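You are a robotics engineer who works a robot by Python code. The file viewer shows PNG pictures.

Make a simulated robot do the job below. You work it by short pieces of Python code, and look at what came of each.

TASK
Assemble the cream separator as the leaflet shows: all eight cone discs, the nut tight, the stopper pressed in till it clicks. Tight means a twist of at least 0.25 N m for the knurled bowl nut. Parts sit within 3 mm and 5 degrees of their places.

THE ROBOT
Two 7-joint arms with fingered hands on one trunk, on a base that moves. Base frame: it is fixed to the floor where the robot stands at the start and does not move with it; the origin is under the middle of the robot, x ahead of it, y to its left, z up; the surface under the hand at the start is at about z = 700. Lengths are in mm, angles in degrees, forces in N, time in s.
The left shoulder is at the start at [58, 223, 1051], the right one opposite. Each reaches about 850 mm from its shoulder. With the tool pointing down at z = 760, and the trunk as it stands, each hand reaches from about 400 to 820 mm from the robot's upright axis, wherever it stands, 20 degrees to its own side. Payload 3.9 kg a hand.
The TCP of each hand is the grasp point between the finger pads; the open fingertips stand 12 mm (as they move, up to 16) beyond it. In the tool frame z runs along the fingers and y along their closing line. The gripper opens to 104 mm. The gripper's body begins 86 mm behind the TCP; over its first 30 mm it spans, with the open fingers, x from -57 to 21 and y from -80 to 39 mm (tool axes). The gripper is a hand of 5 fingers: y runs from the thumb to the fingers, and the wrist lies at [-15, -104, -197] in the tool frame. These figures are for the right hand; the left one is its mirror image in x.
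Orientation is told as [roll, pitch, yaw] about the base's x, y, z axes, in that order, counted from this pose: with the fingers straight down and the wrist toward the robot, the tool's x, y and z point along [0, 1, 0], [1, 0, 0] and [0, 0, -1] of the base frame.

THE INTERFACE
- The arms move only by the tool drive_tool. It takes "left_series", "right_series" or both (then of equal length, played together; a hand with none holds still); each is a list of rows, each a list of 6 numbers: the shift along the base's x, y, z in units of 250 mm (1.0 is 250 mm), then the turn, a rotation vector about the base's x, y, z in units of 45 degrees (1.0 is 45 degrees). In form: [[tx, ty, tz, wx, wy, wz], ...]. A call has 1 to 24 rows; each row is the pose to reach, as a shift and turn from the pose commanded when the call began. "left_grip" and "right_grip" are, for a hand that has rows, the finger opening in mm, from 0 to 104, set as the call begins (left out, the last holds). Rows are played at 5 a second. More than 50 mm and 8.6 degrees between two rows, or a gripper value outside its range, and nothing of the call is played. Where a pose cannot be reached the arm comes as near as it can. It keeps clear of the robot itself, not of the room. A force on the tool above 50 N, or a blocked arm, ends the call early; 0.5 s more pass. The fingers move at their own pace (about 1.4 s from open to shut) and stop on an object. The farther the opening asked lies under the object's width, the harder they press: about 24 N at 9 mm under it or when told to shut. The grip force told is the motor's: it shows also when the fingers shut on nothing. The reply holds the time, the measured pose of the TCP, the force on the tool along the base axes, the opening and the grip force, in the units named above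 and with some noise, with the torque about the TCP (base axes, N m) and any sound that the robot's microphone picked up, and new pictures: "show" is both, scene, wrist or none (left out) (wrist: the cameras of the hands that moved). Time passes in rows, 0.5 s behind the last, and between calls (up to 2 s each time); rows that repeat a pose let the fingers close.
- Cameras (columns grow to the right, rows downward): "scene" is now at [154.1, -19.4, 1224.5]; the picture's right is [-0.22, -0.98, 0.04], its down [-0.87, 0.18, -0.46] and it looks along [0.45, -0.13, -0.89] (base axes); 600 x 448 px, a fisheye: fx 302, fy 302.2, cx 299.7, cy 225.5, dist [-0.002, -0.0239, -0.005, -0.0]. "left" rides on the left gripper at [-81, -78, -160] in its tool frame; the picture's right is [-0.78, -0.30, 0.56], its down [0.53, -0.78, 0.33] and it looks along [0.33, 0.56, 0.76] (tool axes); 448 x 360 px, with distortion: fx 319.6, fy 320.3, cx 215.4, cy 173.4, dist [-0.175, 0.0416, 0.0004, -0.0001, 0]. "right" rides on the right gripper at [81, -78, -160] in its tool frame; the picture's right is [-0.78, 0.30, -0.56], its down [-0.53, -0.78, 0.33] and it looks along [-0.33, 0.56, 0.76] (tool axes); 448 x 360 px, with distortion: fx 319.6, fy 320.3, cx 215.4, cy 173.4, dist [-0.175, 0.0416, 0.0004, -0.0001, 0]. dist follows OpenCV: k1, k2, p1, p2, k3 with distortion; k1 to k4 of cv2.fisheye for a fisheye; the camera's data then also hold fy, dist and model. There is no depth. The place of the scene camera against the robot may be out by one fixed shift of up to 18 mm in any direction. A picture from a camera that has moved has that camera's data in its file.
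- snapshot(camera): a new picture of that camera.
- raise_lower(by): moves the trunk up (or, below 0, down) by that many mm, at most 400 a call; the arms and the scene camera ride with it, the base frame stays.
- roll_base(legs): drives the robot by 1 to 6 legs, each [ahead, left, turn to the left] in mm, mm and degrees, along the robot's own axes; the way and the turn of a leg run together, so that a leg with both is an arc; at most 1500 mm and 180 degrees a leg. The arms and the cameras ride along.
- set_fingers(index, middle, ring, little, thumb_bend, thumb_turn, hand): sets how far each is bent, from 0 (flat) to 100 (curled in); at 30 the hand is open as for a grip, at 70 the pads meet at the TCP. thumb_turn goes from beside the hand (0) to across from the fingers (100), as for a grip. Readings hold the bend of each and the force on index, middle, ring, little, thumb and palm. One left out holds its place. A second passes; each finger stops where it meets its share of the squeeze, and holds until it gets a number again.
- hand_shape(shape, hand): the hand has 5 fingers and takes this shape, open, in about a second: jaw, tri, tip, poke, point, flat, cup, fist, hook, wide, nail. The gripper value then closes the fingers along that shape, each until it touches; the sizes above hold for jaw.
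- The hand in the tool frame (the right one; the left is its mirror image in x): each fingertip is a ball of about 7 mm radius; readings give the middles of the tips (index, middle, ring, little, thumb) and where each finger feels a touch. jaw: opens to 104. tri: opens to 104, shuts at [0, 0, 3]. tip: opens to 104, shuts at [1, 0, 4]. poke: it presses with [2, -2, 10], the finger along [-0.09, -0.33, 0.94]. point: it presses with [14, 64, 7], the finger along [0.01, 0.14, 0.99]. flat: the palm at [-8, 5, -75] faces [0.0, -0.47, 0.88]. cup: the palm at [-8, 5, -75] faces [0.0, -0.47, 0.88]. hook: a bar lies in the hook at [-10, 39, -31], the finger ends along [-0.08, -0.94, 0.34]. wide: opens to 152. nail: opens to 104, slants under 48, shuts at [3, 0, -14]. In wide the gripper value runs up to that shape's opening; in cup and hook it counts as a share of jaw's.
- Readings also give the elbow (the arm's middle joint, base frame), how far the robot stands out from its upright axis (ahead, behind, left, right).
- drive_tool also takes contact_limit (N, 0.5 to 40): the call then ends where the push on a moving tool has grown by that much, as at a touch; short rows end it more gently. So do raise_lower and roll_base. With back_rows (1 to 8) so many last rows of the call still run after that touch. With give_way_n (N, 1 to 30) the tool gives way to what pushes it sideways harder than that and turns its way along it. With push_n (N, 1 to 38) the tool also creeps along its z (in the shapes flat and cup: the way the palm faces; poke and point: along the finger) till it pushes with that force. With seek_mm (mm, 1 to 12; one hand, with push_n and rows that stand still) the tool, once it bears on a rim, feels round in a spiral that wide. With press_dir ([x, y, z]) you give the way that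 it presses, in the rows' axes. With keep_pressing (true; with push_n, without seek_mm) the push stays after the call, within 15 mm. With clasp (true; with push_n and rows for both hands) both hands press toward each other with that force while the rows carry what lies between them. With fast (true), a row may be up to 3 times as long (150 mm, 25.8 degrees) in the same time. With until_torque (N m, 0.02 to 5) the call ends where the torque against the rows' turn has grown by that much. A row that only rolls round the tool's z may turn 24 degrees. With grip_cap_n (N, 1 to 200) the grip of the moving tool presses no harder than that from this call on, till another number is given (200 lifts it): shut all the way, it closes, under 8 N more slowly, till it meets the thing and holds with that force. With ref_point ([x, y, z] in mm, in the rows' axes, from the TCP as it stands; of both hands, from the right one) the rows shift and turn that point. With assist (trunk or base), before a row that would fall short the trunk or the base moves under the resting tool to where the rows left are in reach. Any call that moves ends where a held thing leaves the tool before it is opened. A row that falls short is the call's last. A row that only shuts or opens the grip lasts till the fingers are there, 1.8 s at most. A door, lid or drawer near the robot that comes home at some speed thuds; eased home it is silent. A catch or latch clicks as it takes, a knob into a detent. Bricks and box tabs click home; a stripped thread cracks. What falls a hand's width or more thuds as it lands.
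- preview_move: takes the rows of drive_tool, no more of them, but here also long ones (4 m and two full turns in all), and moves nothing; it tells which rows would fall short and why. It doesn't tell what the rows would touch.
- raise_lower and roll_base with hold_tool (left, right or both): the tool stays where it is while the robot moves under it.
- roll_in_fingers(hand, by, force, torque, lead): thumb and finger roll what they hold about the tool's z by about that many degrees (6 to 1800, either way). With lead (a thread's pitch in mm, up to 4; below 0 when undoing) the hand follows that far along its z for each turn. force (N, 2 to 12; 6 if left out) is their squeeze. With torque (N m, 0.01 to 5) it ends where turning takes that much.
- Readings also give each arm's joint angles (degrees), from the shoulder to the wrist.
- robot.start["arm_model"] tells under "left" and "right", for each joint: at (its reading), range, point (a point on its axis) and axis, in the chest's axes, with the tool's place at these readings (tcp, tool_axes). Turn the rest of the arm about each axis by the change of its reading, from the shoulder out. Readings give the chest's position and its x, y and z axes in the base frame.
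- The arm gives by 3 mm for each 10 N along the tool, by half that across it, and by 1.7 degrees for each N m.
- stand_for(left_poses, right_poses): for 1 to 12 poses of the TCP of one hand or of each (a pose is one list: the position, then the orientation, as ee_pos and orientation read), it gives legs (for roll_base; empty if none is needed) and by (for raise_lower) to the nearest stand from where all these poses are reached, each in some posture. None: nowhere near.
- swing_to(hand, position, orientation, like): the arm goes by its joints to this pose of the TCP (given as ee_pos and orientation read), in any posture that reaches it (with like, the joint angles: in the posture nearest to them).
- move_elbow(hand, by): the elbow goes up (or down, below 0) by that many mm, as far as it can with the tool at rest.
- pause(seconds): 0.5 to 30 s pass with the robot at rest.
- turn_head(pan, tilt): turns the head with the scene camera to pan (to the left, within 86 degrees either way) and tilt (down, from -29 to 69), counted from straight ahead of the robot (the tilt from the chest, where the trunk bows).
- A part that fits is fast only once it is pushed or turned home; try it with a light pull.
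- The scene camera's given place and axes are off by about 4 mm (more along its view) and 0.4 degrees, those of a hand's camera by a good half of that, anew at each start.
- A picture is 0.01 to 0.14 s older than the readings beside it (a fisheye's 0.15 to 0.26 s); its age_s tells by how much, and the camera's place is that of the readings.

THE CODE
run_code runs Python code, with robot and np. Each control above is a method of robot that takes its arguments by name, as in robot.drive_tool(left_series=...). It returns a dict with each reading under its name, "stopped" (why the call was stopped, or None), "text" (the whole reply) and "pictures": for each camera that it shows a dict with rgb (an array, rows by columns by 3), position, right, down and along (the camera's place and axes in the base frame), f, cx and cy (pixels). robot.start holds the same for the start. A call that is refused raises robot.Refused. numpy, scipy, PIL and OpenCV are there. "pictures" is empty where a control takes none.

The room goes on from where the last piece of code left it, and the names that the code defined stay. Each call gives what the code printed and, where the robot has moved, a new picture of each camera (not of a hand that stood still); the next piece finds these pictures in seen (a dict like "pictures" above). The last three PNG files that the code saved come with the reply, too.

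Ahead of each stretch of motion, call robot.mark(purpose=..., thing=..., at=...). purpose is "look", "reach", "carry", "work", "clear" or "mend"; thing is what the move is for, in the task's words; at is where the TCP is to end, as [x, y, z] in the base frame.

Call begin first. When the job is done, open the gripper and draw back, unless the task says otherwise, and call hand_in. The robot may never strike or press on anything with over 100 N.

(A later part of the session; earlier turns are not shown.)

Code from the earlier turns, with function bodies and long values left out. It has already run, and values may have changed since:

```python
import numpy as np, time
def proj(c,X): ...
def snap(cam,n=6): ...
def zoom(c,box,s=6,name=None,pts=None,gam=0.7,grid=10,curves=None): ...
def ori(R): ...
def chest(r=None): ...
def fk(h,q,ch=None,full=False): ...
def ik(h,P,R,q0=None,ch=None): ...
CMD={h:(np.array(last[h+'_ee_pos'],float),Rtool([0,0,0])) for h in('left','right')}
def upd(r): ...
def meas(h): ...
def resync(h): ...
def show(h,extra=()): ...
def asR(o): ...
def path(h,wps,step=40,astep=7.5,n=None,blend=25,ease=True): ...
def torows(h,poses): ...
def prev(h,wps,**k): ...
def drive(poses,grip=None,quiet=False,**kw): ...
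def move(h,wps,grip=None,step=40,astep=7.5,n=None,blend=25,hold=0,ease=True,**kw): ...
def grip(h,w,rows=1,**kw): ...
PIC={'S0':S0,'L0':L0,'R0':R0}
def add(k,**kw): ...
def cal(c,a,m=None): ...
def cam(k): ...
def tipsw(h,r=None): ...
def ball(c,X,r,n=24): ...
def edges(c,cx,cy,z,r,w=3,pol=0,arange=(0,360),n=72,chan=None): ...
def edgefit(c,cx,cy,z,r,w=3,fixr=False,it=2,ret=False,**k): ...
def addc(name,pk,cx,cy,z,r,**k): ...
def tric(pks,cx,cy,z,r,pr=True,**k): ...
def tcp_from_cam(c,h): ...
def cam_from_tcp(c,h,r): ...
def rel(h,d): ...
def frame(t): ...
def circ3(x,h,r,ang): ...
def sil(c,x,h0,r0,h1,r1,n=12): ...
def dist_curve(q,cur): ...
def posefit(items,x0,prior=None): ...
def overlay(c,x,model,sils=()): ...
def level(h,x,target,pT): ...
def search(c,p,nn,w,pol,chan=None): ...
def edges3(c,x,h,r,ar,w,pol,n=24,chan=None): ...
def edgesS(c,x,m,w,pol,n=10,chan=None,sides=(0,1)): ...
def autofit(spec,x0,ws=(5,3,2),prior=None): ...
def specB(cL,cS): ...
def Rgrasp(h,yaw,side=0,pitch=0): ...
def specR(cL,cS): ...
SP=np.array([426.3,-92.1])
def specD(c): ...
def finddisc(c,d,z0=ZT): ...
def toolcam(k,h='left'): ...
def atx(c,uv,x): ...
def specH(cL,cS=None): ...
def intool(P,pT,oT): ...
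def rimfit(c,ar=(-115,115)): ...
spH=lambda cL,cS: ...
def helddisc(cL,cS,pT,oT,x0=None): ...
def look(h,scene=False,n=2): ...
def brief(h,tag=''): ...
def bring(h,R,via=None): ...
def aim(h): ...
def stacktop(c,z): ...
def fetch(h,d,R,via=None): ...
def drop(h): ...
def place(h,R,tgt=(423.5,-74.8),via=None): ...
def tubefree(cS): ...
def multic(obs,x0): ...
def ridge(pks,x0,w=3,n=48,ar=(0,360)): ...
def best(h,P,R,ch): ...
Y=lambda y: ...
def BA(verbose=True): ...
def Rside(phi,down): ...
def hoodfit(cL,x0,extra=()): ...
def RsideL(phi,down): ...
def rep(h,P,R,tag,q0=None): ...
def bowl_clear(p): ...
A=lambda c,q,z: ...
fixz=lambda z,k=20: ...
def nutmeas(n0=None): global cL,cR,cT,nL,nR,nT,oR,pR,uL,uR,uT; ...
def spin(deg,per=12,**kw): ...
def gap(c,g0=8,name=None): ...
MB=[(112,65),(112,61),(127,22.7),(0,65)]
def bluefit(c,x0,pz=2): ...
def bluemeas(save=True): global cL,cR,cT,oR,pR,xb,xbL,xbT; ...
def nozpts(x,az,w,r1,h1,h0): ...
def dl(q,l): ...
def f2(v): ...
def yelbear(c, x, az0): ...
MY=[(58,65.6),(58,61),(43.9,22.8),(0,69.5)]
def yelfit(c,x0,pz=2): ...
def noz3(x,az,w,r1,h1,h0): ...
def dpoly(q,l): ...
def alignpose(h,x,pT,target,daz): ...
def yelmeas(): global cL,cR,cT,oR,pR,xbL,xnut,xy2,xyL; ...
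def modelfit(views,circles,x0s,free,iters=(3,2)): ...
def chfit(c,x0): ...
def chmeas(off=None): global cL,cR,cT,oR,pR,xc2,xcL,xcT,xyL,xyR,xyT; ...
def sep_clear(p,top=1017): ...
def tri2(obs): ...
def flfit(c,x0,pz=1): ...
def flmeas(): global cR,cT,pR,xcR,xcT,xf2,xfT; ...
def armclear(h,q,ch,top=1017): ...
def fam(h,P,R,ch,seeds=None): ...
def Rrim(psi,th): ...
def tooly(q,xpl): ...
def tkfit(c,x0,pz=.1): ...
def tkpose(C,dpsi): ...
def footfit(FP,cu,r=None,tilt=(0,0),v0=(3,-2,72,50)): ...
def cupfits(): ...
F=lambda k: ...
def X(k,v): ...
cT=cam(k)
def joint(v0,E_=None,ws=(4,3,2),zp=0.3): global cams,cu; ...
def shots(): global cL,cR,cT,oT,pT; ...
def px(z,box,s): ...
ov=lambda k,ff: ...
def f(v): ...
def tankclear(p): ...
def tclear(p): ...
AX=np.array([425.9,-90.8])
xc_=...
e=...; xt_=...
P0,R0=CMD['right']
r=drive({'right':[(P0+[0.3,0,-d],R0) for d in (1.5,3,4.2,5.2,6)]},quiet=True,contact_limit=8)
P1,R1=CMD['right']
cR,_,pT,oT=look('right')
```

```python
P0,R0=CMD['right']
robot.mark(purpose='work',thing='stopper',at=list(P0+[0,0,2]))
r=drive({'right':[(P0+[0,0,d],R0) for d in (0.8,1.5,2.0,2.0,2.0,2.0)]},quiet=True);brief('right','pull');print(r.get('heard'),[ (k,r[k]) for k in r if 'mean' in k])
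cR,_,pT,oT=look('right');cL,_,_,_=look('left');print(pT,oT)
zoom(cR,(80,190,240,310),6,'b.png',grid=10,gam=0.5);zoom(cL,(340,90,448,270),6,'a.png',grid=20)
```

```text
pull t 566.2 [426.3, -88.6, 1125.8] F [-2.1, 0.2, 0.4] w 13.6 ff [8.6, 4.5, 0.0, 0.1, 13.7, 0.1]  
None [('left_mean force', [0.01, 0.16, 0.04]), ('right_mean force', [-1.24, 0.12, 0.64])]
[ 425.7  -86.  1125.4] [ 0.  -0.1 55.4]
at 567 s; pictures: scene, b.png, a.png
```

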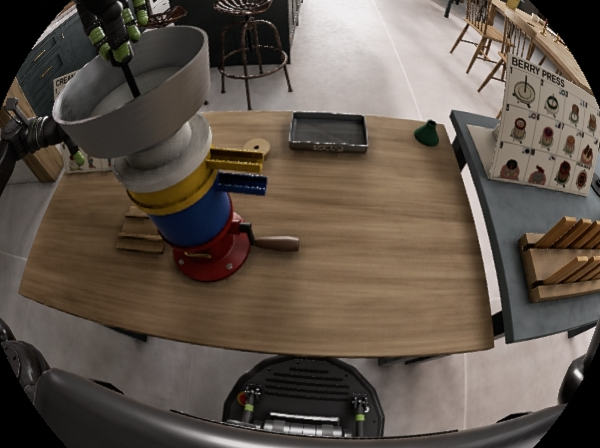

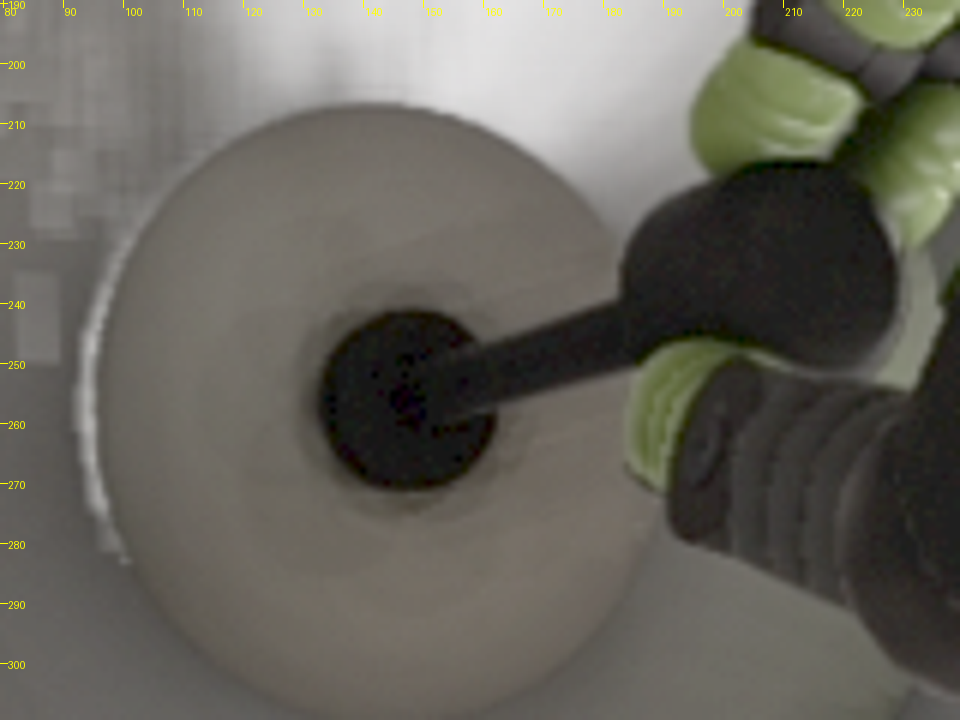

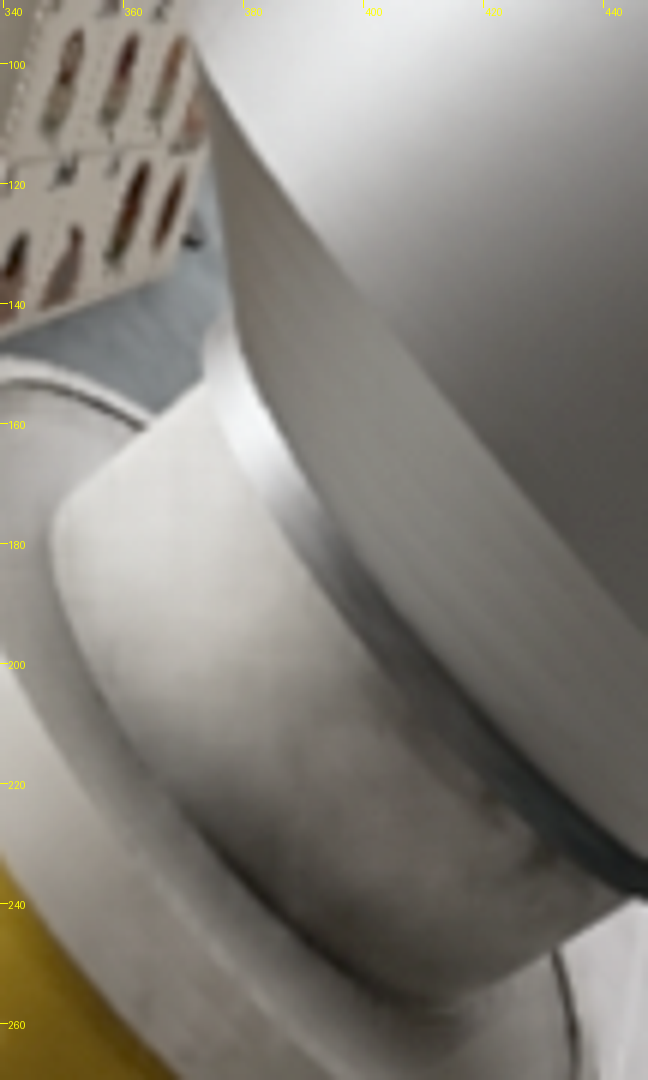

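```python
P0,R0=CMD['right']
r=drive({'right':[(P0+d,R0) for d in np.array([(-.6,0,.8),(-1.2,0,1.5),(-1.3,0,2.0),(-1.3,0,2.0),(-1.3,0,2.0),(-1.3,0,2.0)])]},quiet=True);brief('right','pull');print(r.get('heard'),[ (k,r[k]) for k in r if 'mean' in k])
cR,_,pT,oT=look('right');cL,_,_,_=look('left');print(pT,oT)
zoom(cR,(80,190,240,310),6,'b.png',grid=10,gam=0.5);zoom(cL,(340,90,448,270),6,'a.png',grid=20)
```

```text
pull t 570.0 [425.5, -87.6, 1128.6] F [-0.6, -0.7, -2.8] w 13.0 ff [12.7, 7.9, 0.0, 0.0, 18.4, 0.0]  
None [('left_mean force', [0.23, -0.24, -0.2]), ('right_mean force', [-0.03, -0.22, -3.47])]
[ 425.2  -87.6 1127.1] [-0.  -0.2 55.5]
at 571 s; pictures: scene, b.png, a.png
```

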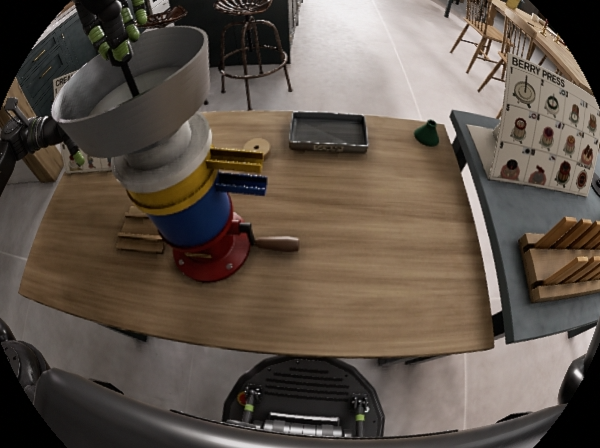

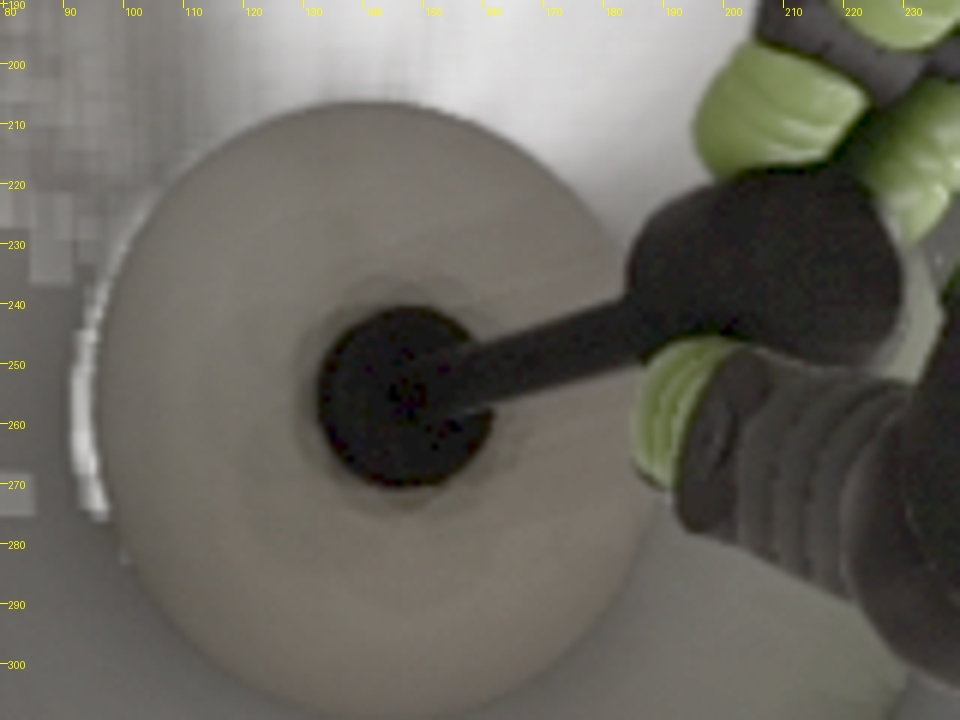

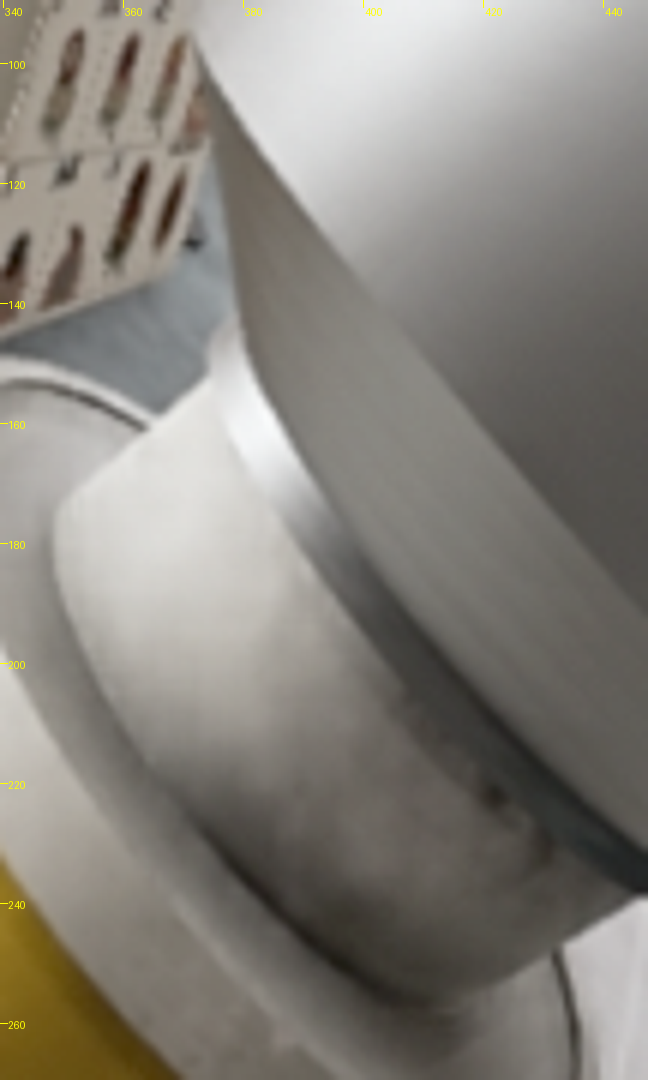

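```python
P0,R0=CMD['right']
robot.mark(purpose='clear',thing='stopper',at=[450,-330,1130])
r=drive({'right':[(P0+[-0.3,0,-1.6],R0)]},quiet=True);brief('right','down')
r=grip('right',50,rows=1,quiet=True);brief('right','open')
shots();print(pT,oT)
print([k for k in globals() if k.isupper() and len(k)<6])
zoom(cR,(0,0,448,360),2,'a.png',grid=40);zoom(cL,(150,60,448,360),3,'b.png',grid=20);zoom(cT,(40,0,310,290),4,'c.png',grid=20)
```

```text
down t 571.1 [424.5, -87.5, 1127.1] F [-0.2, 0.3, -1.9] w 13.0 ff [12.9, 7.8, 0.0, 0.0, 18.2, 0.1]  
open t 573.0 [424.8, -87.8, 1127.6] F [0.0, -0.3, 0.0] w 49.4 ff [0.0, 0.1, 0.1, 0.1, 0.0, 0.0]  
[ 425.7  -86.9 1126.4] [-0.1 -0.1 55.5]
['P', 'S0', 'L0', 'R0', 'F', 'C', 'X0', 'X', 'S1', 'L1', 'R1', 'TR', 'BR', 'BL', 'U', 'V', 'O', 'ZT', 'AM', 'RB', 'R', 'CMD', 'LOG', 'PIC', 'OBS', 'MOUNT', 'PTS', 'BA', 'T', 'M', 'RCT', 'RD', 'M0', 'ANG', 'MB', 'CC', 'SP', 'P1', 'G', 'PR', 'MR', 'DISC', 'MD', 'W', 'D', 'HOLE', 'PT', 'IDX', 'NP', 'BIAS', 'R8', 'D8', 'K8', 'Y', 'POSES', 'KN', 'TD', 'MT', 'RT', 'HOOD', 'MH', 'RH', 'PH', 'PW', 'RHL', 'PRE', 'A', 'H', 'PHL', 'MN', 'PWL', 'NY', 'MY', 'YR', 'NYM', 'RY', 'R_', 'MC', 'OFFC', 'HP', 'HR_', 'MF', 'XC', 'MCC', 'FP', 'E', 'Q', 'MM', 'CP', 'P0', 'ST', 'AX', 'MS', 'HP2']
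at 574 s; pictures: scene, right, a.png, b.png, c.png
```

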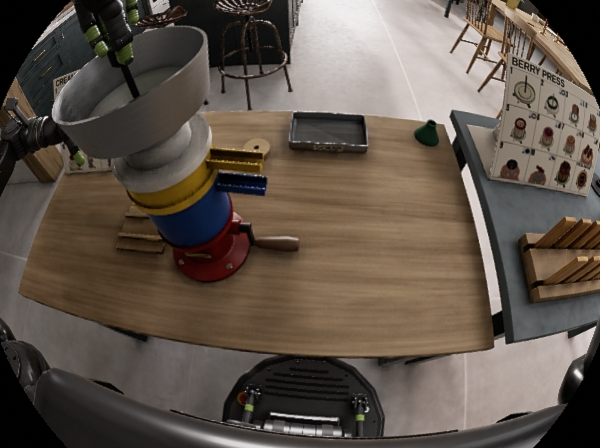

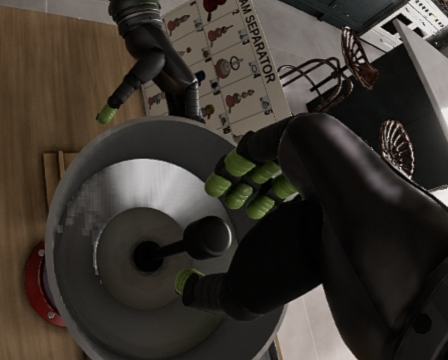

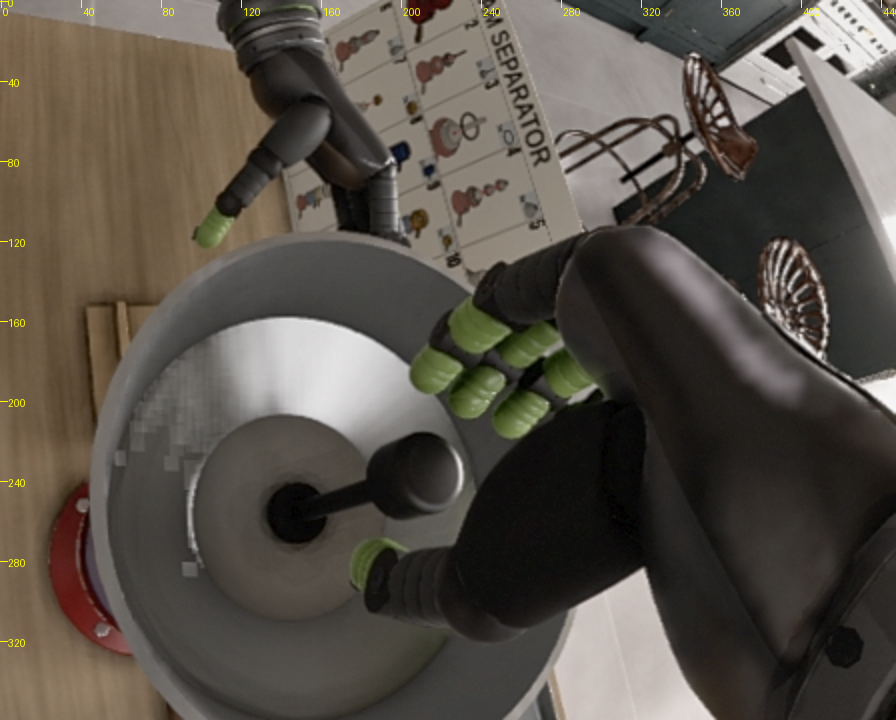

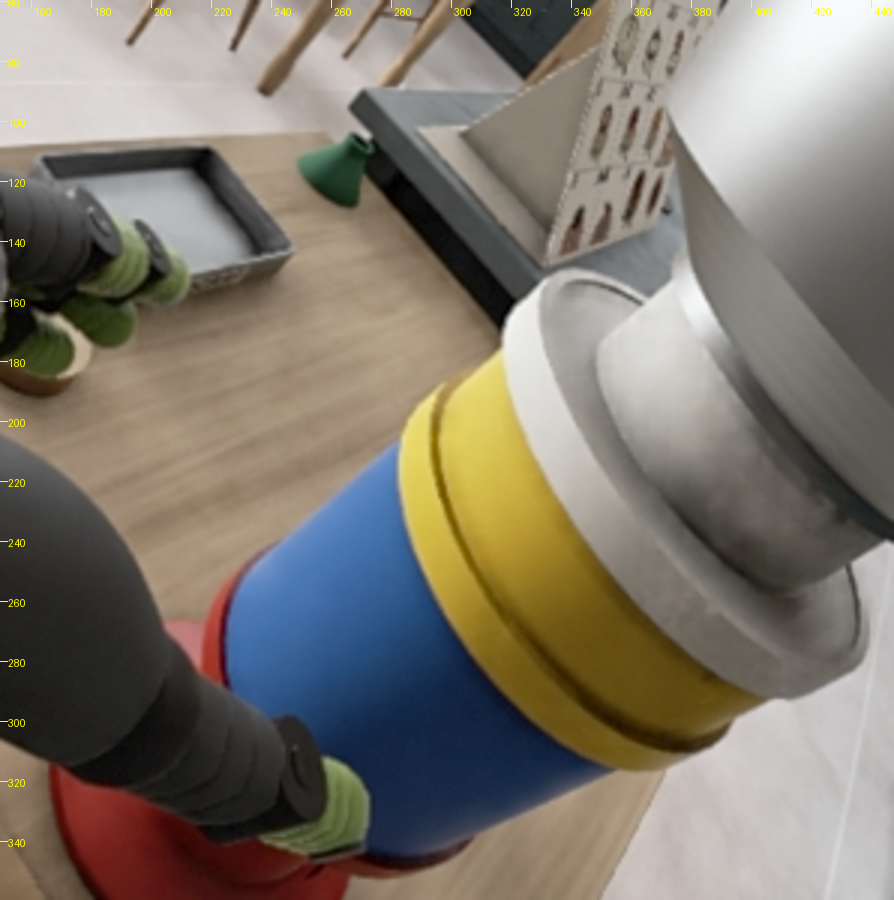

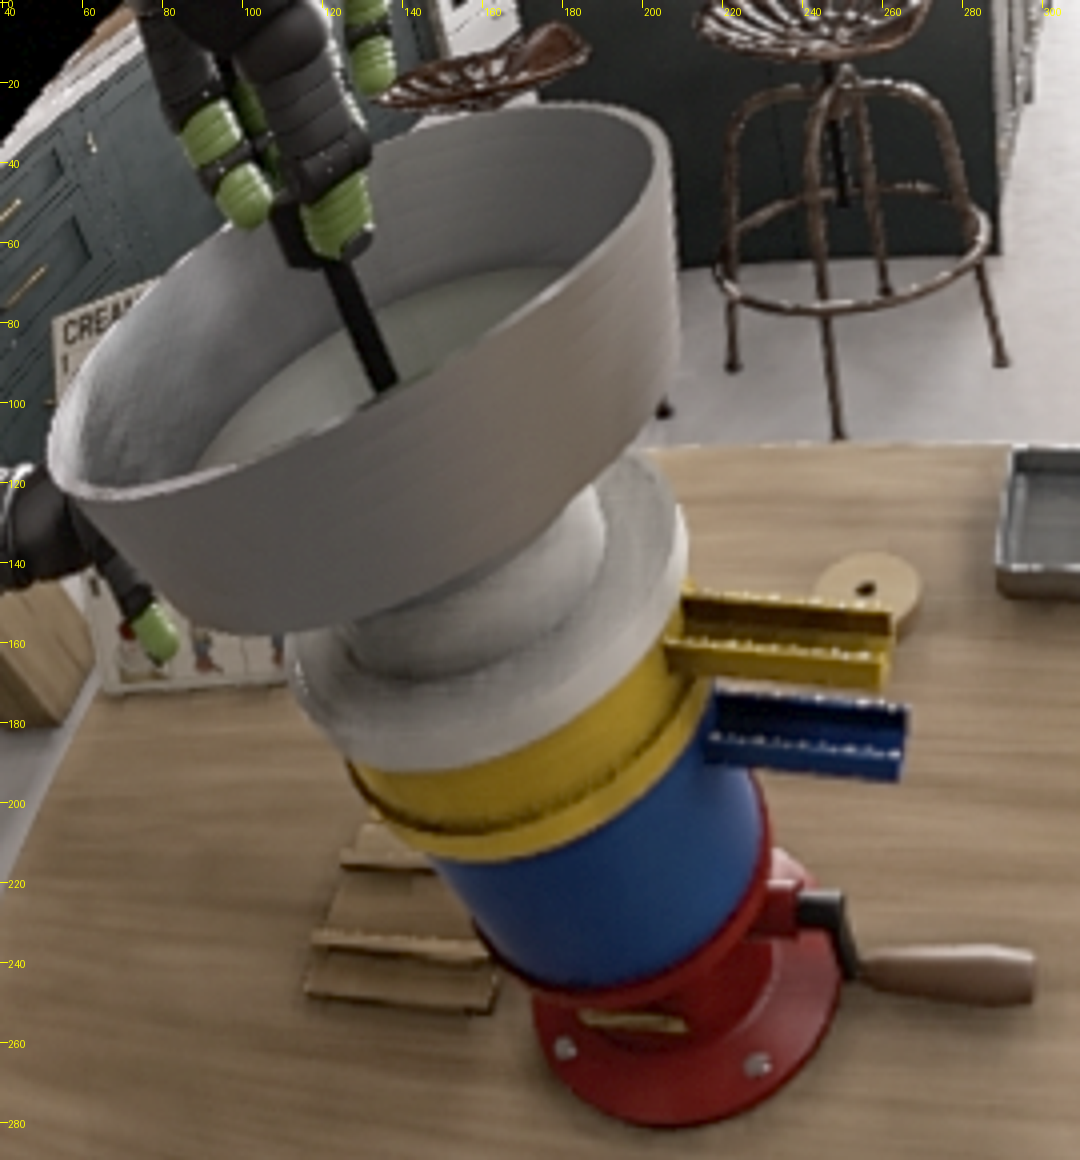

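```python
print('MB',MB);print('MY',MY);print('SP',SP)
PIC['Lf']=snap('left',6);cLf=cam('Lf');PIC['Tf']=snap('scene',6);cTf=cam('Tf')
x0=np.r_[426,-90.5,0,0,0]
lv=[(818,72),(828,72),(828,66),(925,66),(925,70.8),(938,70.8),(938,66),(971,66),(971,70.8),(984.5,70.8)]
zoom(cLf,(200,140,448,360),5,'b.png',grid=20,curves=overlay(cLf,x0,lv))
zoom(cTf,(100,100,260,290),6,'c.png',grid=20,curves=overlay(cTf,x0,lv))
```

```text
MB [(112, 65), (112, 61), (127, 22.7), (0, 65)]
MY [(58, 65.6), (58, 61), (43.9, 22.8), (0, 69.5)]
SP [426.3 -92.1]
at 577 s; pictures: b.png, c.png
```

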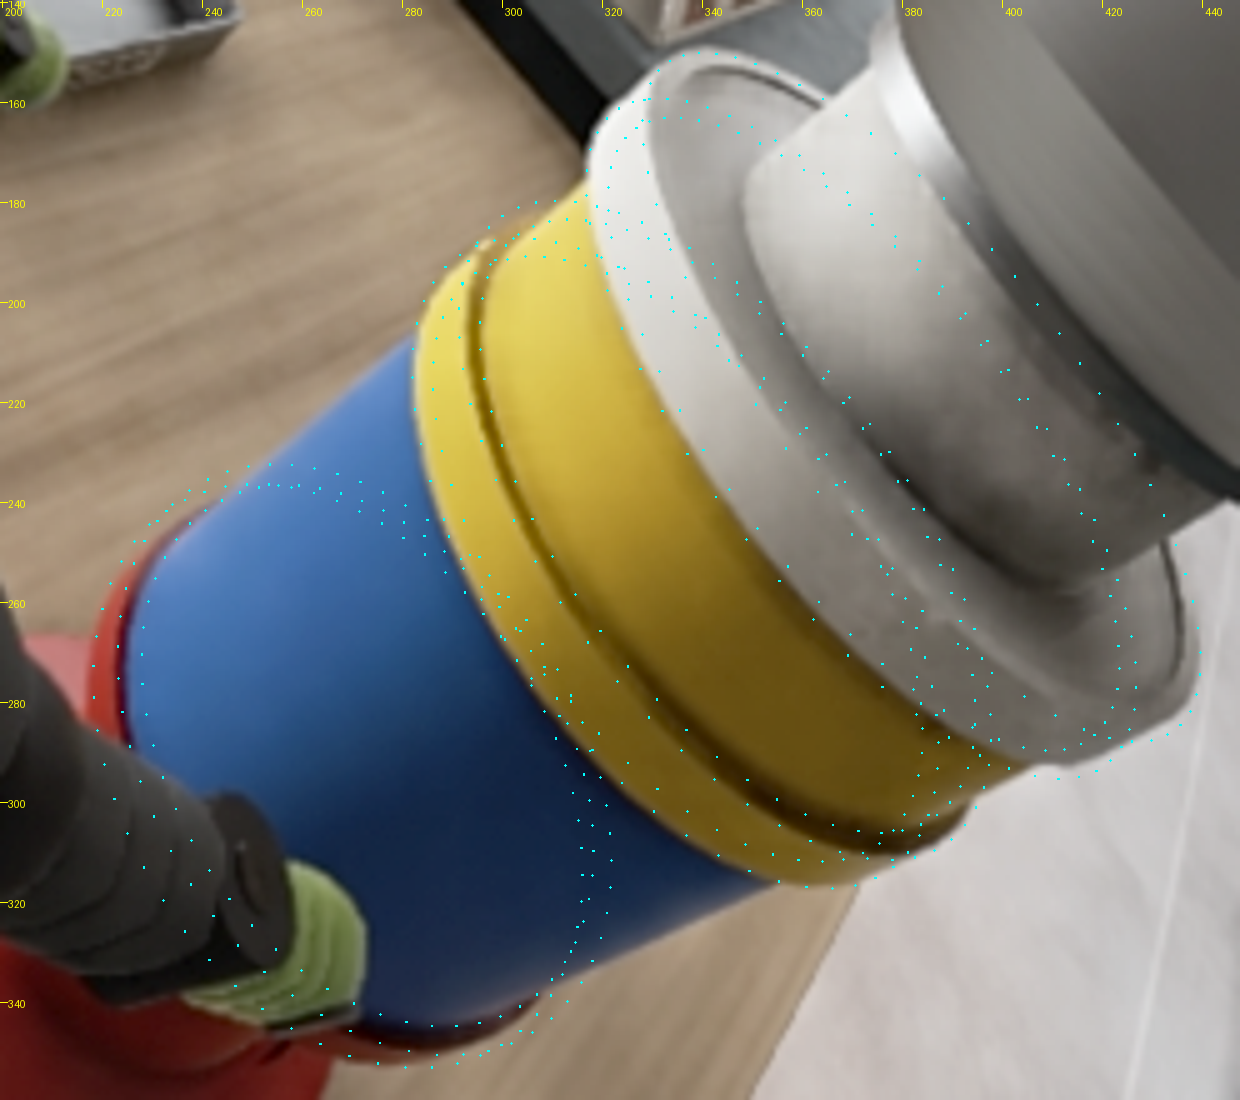

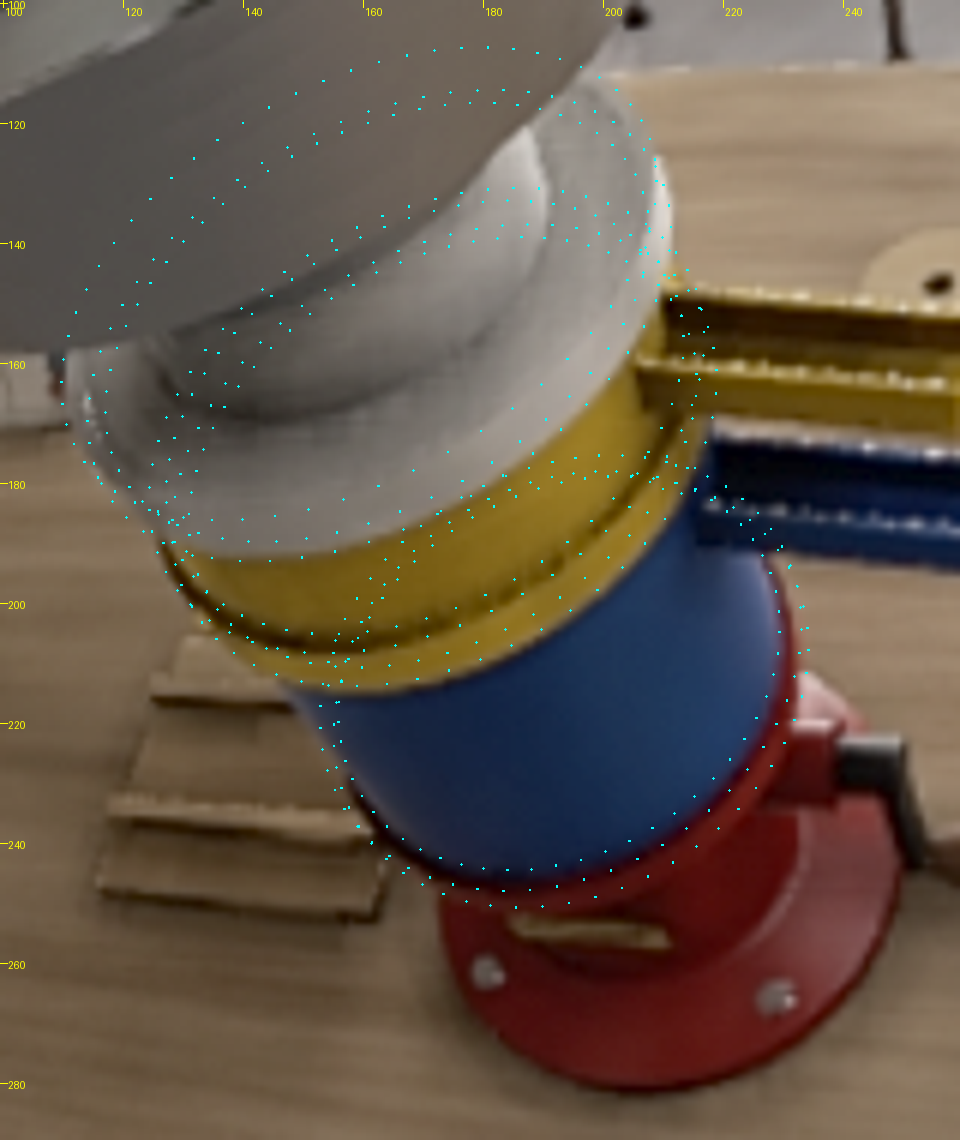

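```python
P0,R0=CMD['right'];PL,RL=CMD['left']
pr=path('right',[(P0+[0,0,52],R0),(np.array([436,-205,1182.]),R0),(np.array([440,-340,1110.]),Y(60))],40,7.5,None,20,True)
pl=path('left',[(PL+[-35,55,5],RL)],n=len(pr))
pv=robot.preview_move(right_series=torows('right',pr),left_series=torows('left',pl));print(pv['text'][:300])
for p,_ in pr: print(p.round())
if 'every row is in reach' in pv['text']:
    robot.mark(purpose='clear',thing='cream separator',at=[440.,-340.,1110.])
    r=drive({'right':pr,'left':pl},{'right':80},quiet=True);brief('right','back');brief('left','back');print(r['stopped'],r.get('heard'))
    shots()
    zoom(cR,(0,0,448,360),2,'a.png',grid=40);zoom(cL,(0,0,448,360),2,'b.png',grid=40);zoom(cT,(40,0,310,290),4,'c.png',grid=20)
```

```text
every row is in reach
left fingertips at the last pose, as now bent (base frame): [[501.0, 92.0, 963.0], [503.0, 98.0, 947.0], [506.0, 106.0, 932.0], [512.0, 130.0, 926.0], [390.0, 135.0, 958.0]]
right fingertips at the last pose, as now bent (base frame): [[452.0, -311.0, 1105.0], [466.0, -319.0, 1
[ 424.  -87. 1147.]
[ 425.  -94. 1176.]
[ 428. -125. 1181.]
[ 431. -160. 1182.]
[ 435. -196. 1181.]
[ 437. -229. 1169.]
[ 438. -261. 1152.]
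[ 439. -292. 1135.]
[ 440. -324. 1118.]
[ 440. -340. 1110.]
back t 581.5 [440.6, -341.0, 1110.1] F [0.0, 0.7, 0.4] w 80.3 ff [0.0, 0.0, 0.0, 0.1, 0.0, 0.1]  
back t 581.5 [447.1, 118.2, 958.0] F [-1.0, 0.0, 0.5] w 96.0 ff [0.0, 0.0, 0.1, 0.1, 0.0, 0.1]  
None None
at 582 s; pictures: scene, right, left, a.png, b.png, c.png
```

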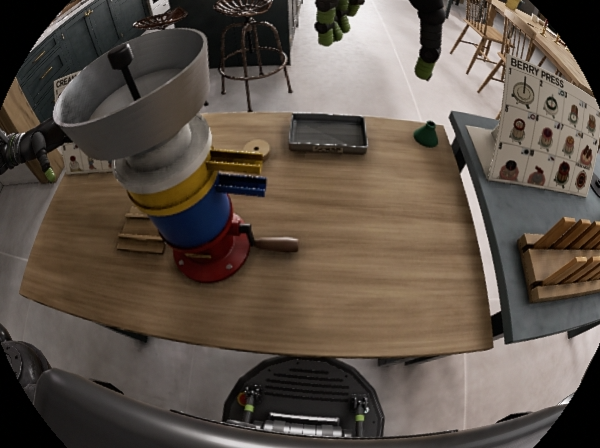

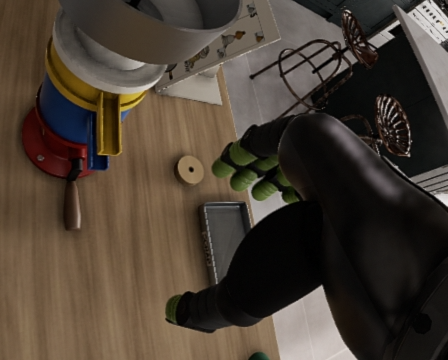

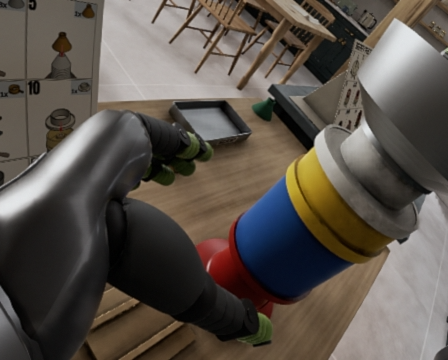

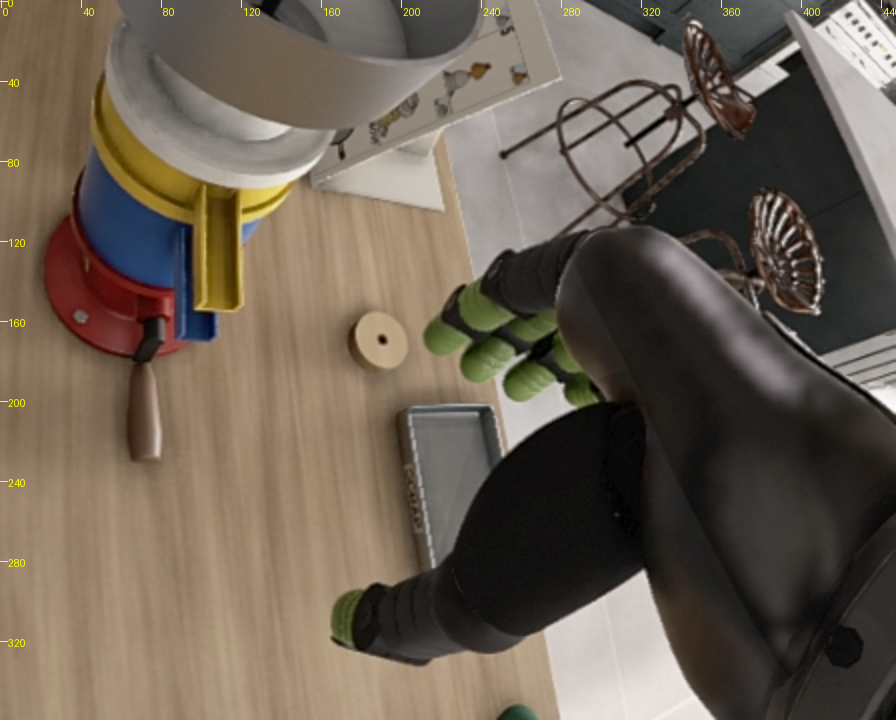

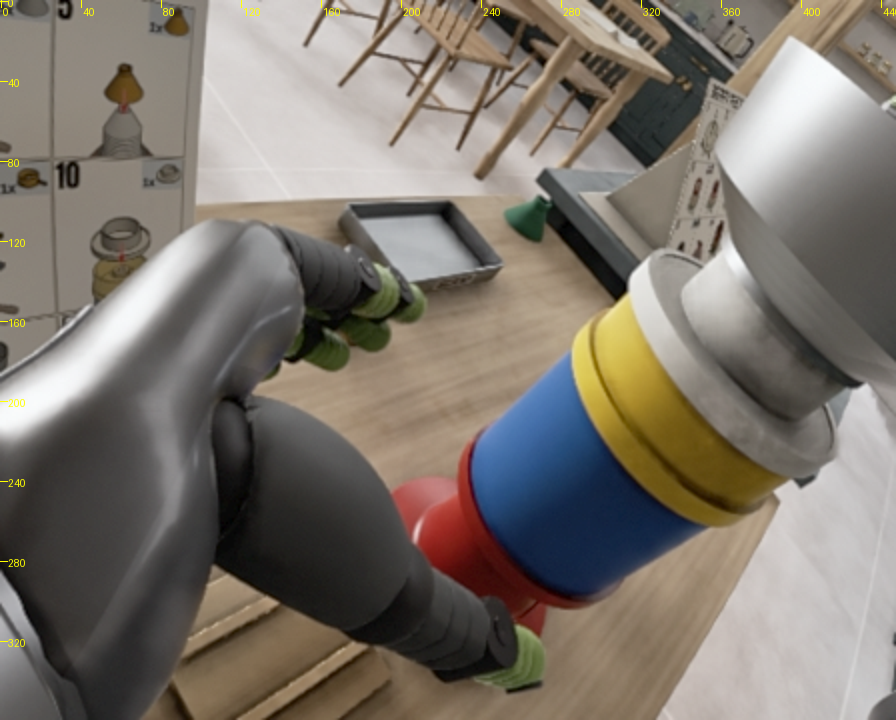

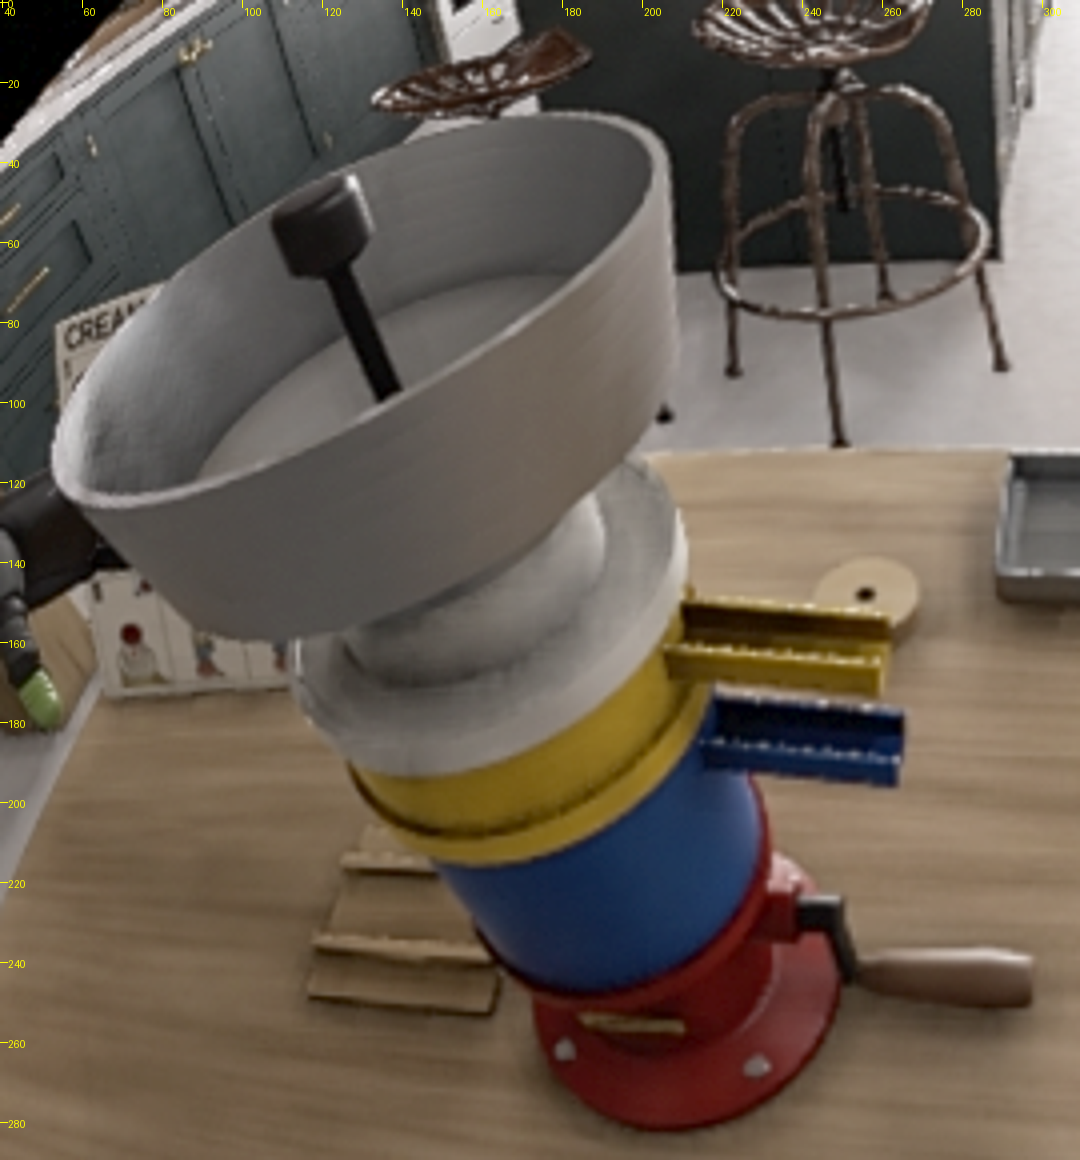

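```python
PIC['Rf']=snap('right',5);cRf=cam('Rf');PIC['Tf']=snap('scene',5);cTf=cam('Tf');PIC['Lf']=snap('left',5);cLf=cam('Lf')
zoom(cRf,(20,70,160,240),6,'a.png',grid=10,gam=0.6)
zoom(cTf,(190,130,310,260),8,'c.png',grid=10,gam=0.6)
xT_,e,_=autofit([(cTf,('c',96.9,93.2),(-180,180),0),(cTf,('c',40.4,85.1),(-75,-40),0),(cTf,('c',40.4,85.1),(40,70),0)],np.r_[AX,1007.4,0,0],ws=(3,2),prior=lambda x:[(x[2]-1007.4)*.3,x[3]*.05,x[4]*.05]);print('tank in scene',xT_,e)
ax=np.array([np.r_[xT_[:2],z] for z in np.arange(1070,1135,4)])
zoom(cTf,(95,30,155,110),9,'b.png',grid=10,gam=0.6,curves=[proj(cTf,ax)])
```

```text
tank in scene [ 426.5  -91.1 1008.4   -0.1   -0. ] 0.2955831343691327
at 586 s; pictures: a.png, c.png, b.png
```

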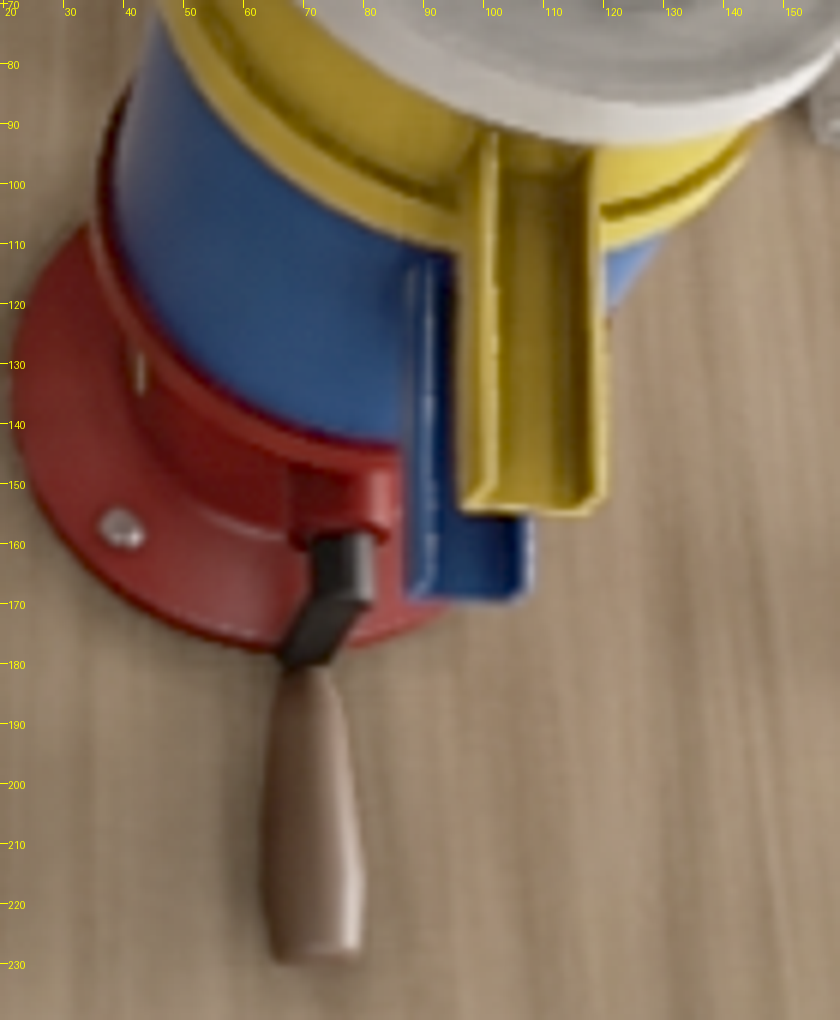

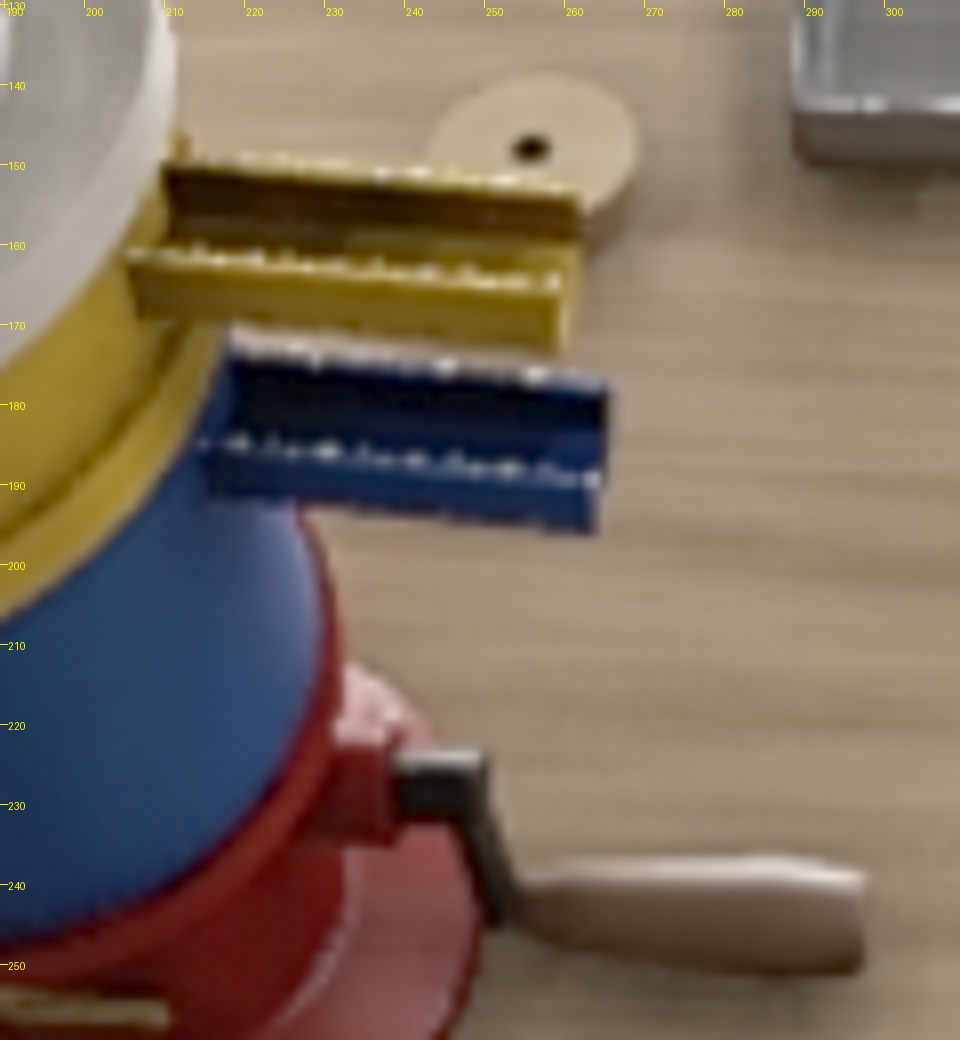

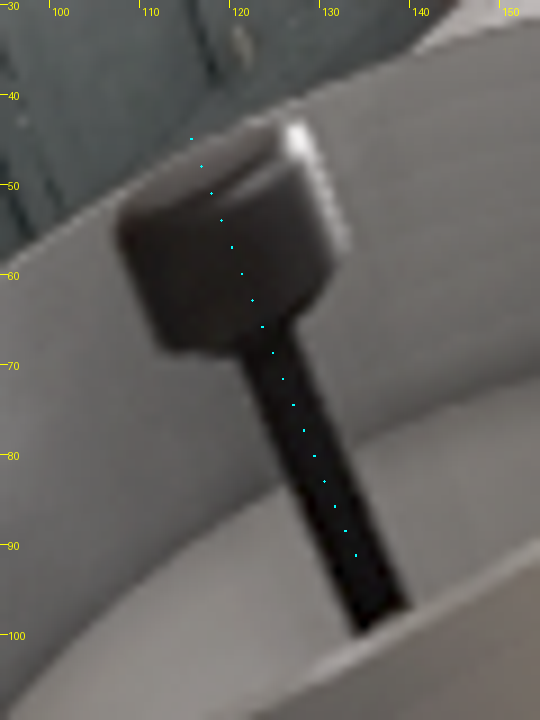

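```python
pr_=lambda p:px([p],(20,70),6)[0];pt_=lambda p:px([p],(190,130),8)[0]
def az(a,b): 
    p,e=tri2([(cRf,pr_(a)),(cTf,pt_(b))]);return p,np.round(e,1)
yl=[az((491,488),(556,283)),az((602,492),(575,193))];bl=[az((431,577),(597,481)),az((532,580),(607,382))];ck=[az((316,957),(862,924))]
for n,l in (('yellow',yl),('blue',bl),('crank',ck)):
    m=np.mean([p for p,_ in l],0);print(n,m,[e for _,e in l],'azimuth',np.degrees(np.arctan2(m[1]+90.8,m[0]-426.3)).round(1))
```

```text
yellow [ 431.2 -224.4  953.7] [array([ 0.1, -0.3,  0.3,  0.2]), array([-0. ,  0.1, -0.1, -0.1])] azimuth -87.9
blue [ 432.4 -223.6  904.1] [array([-0.3,  0.8, -0.8, -0.5]), array([-0.2,  0.4, -0.4, -0.3])] azimuth -87.4
crank [ 433.5 -265.4  721. ] [array([-0. ,  0.1, -0.1, -0. ])] azimuth -87.6
at 586 s; pictures: none, as the robot has not moved
```

Request:
hand_in()

```text
Handed in.
```

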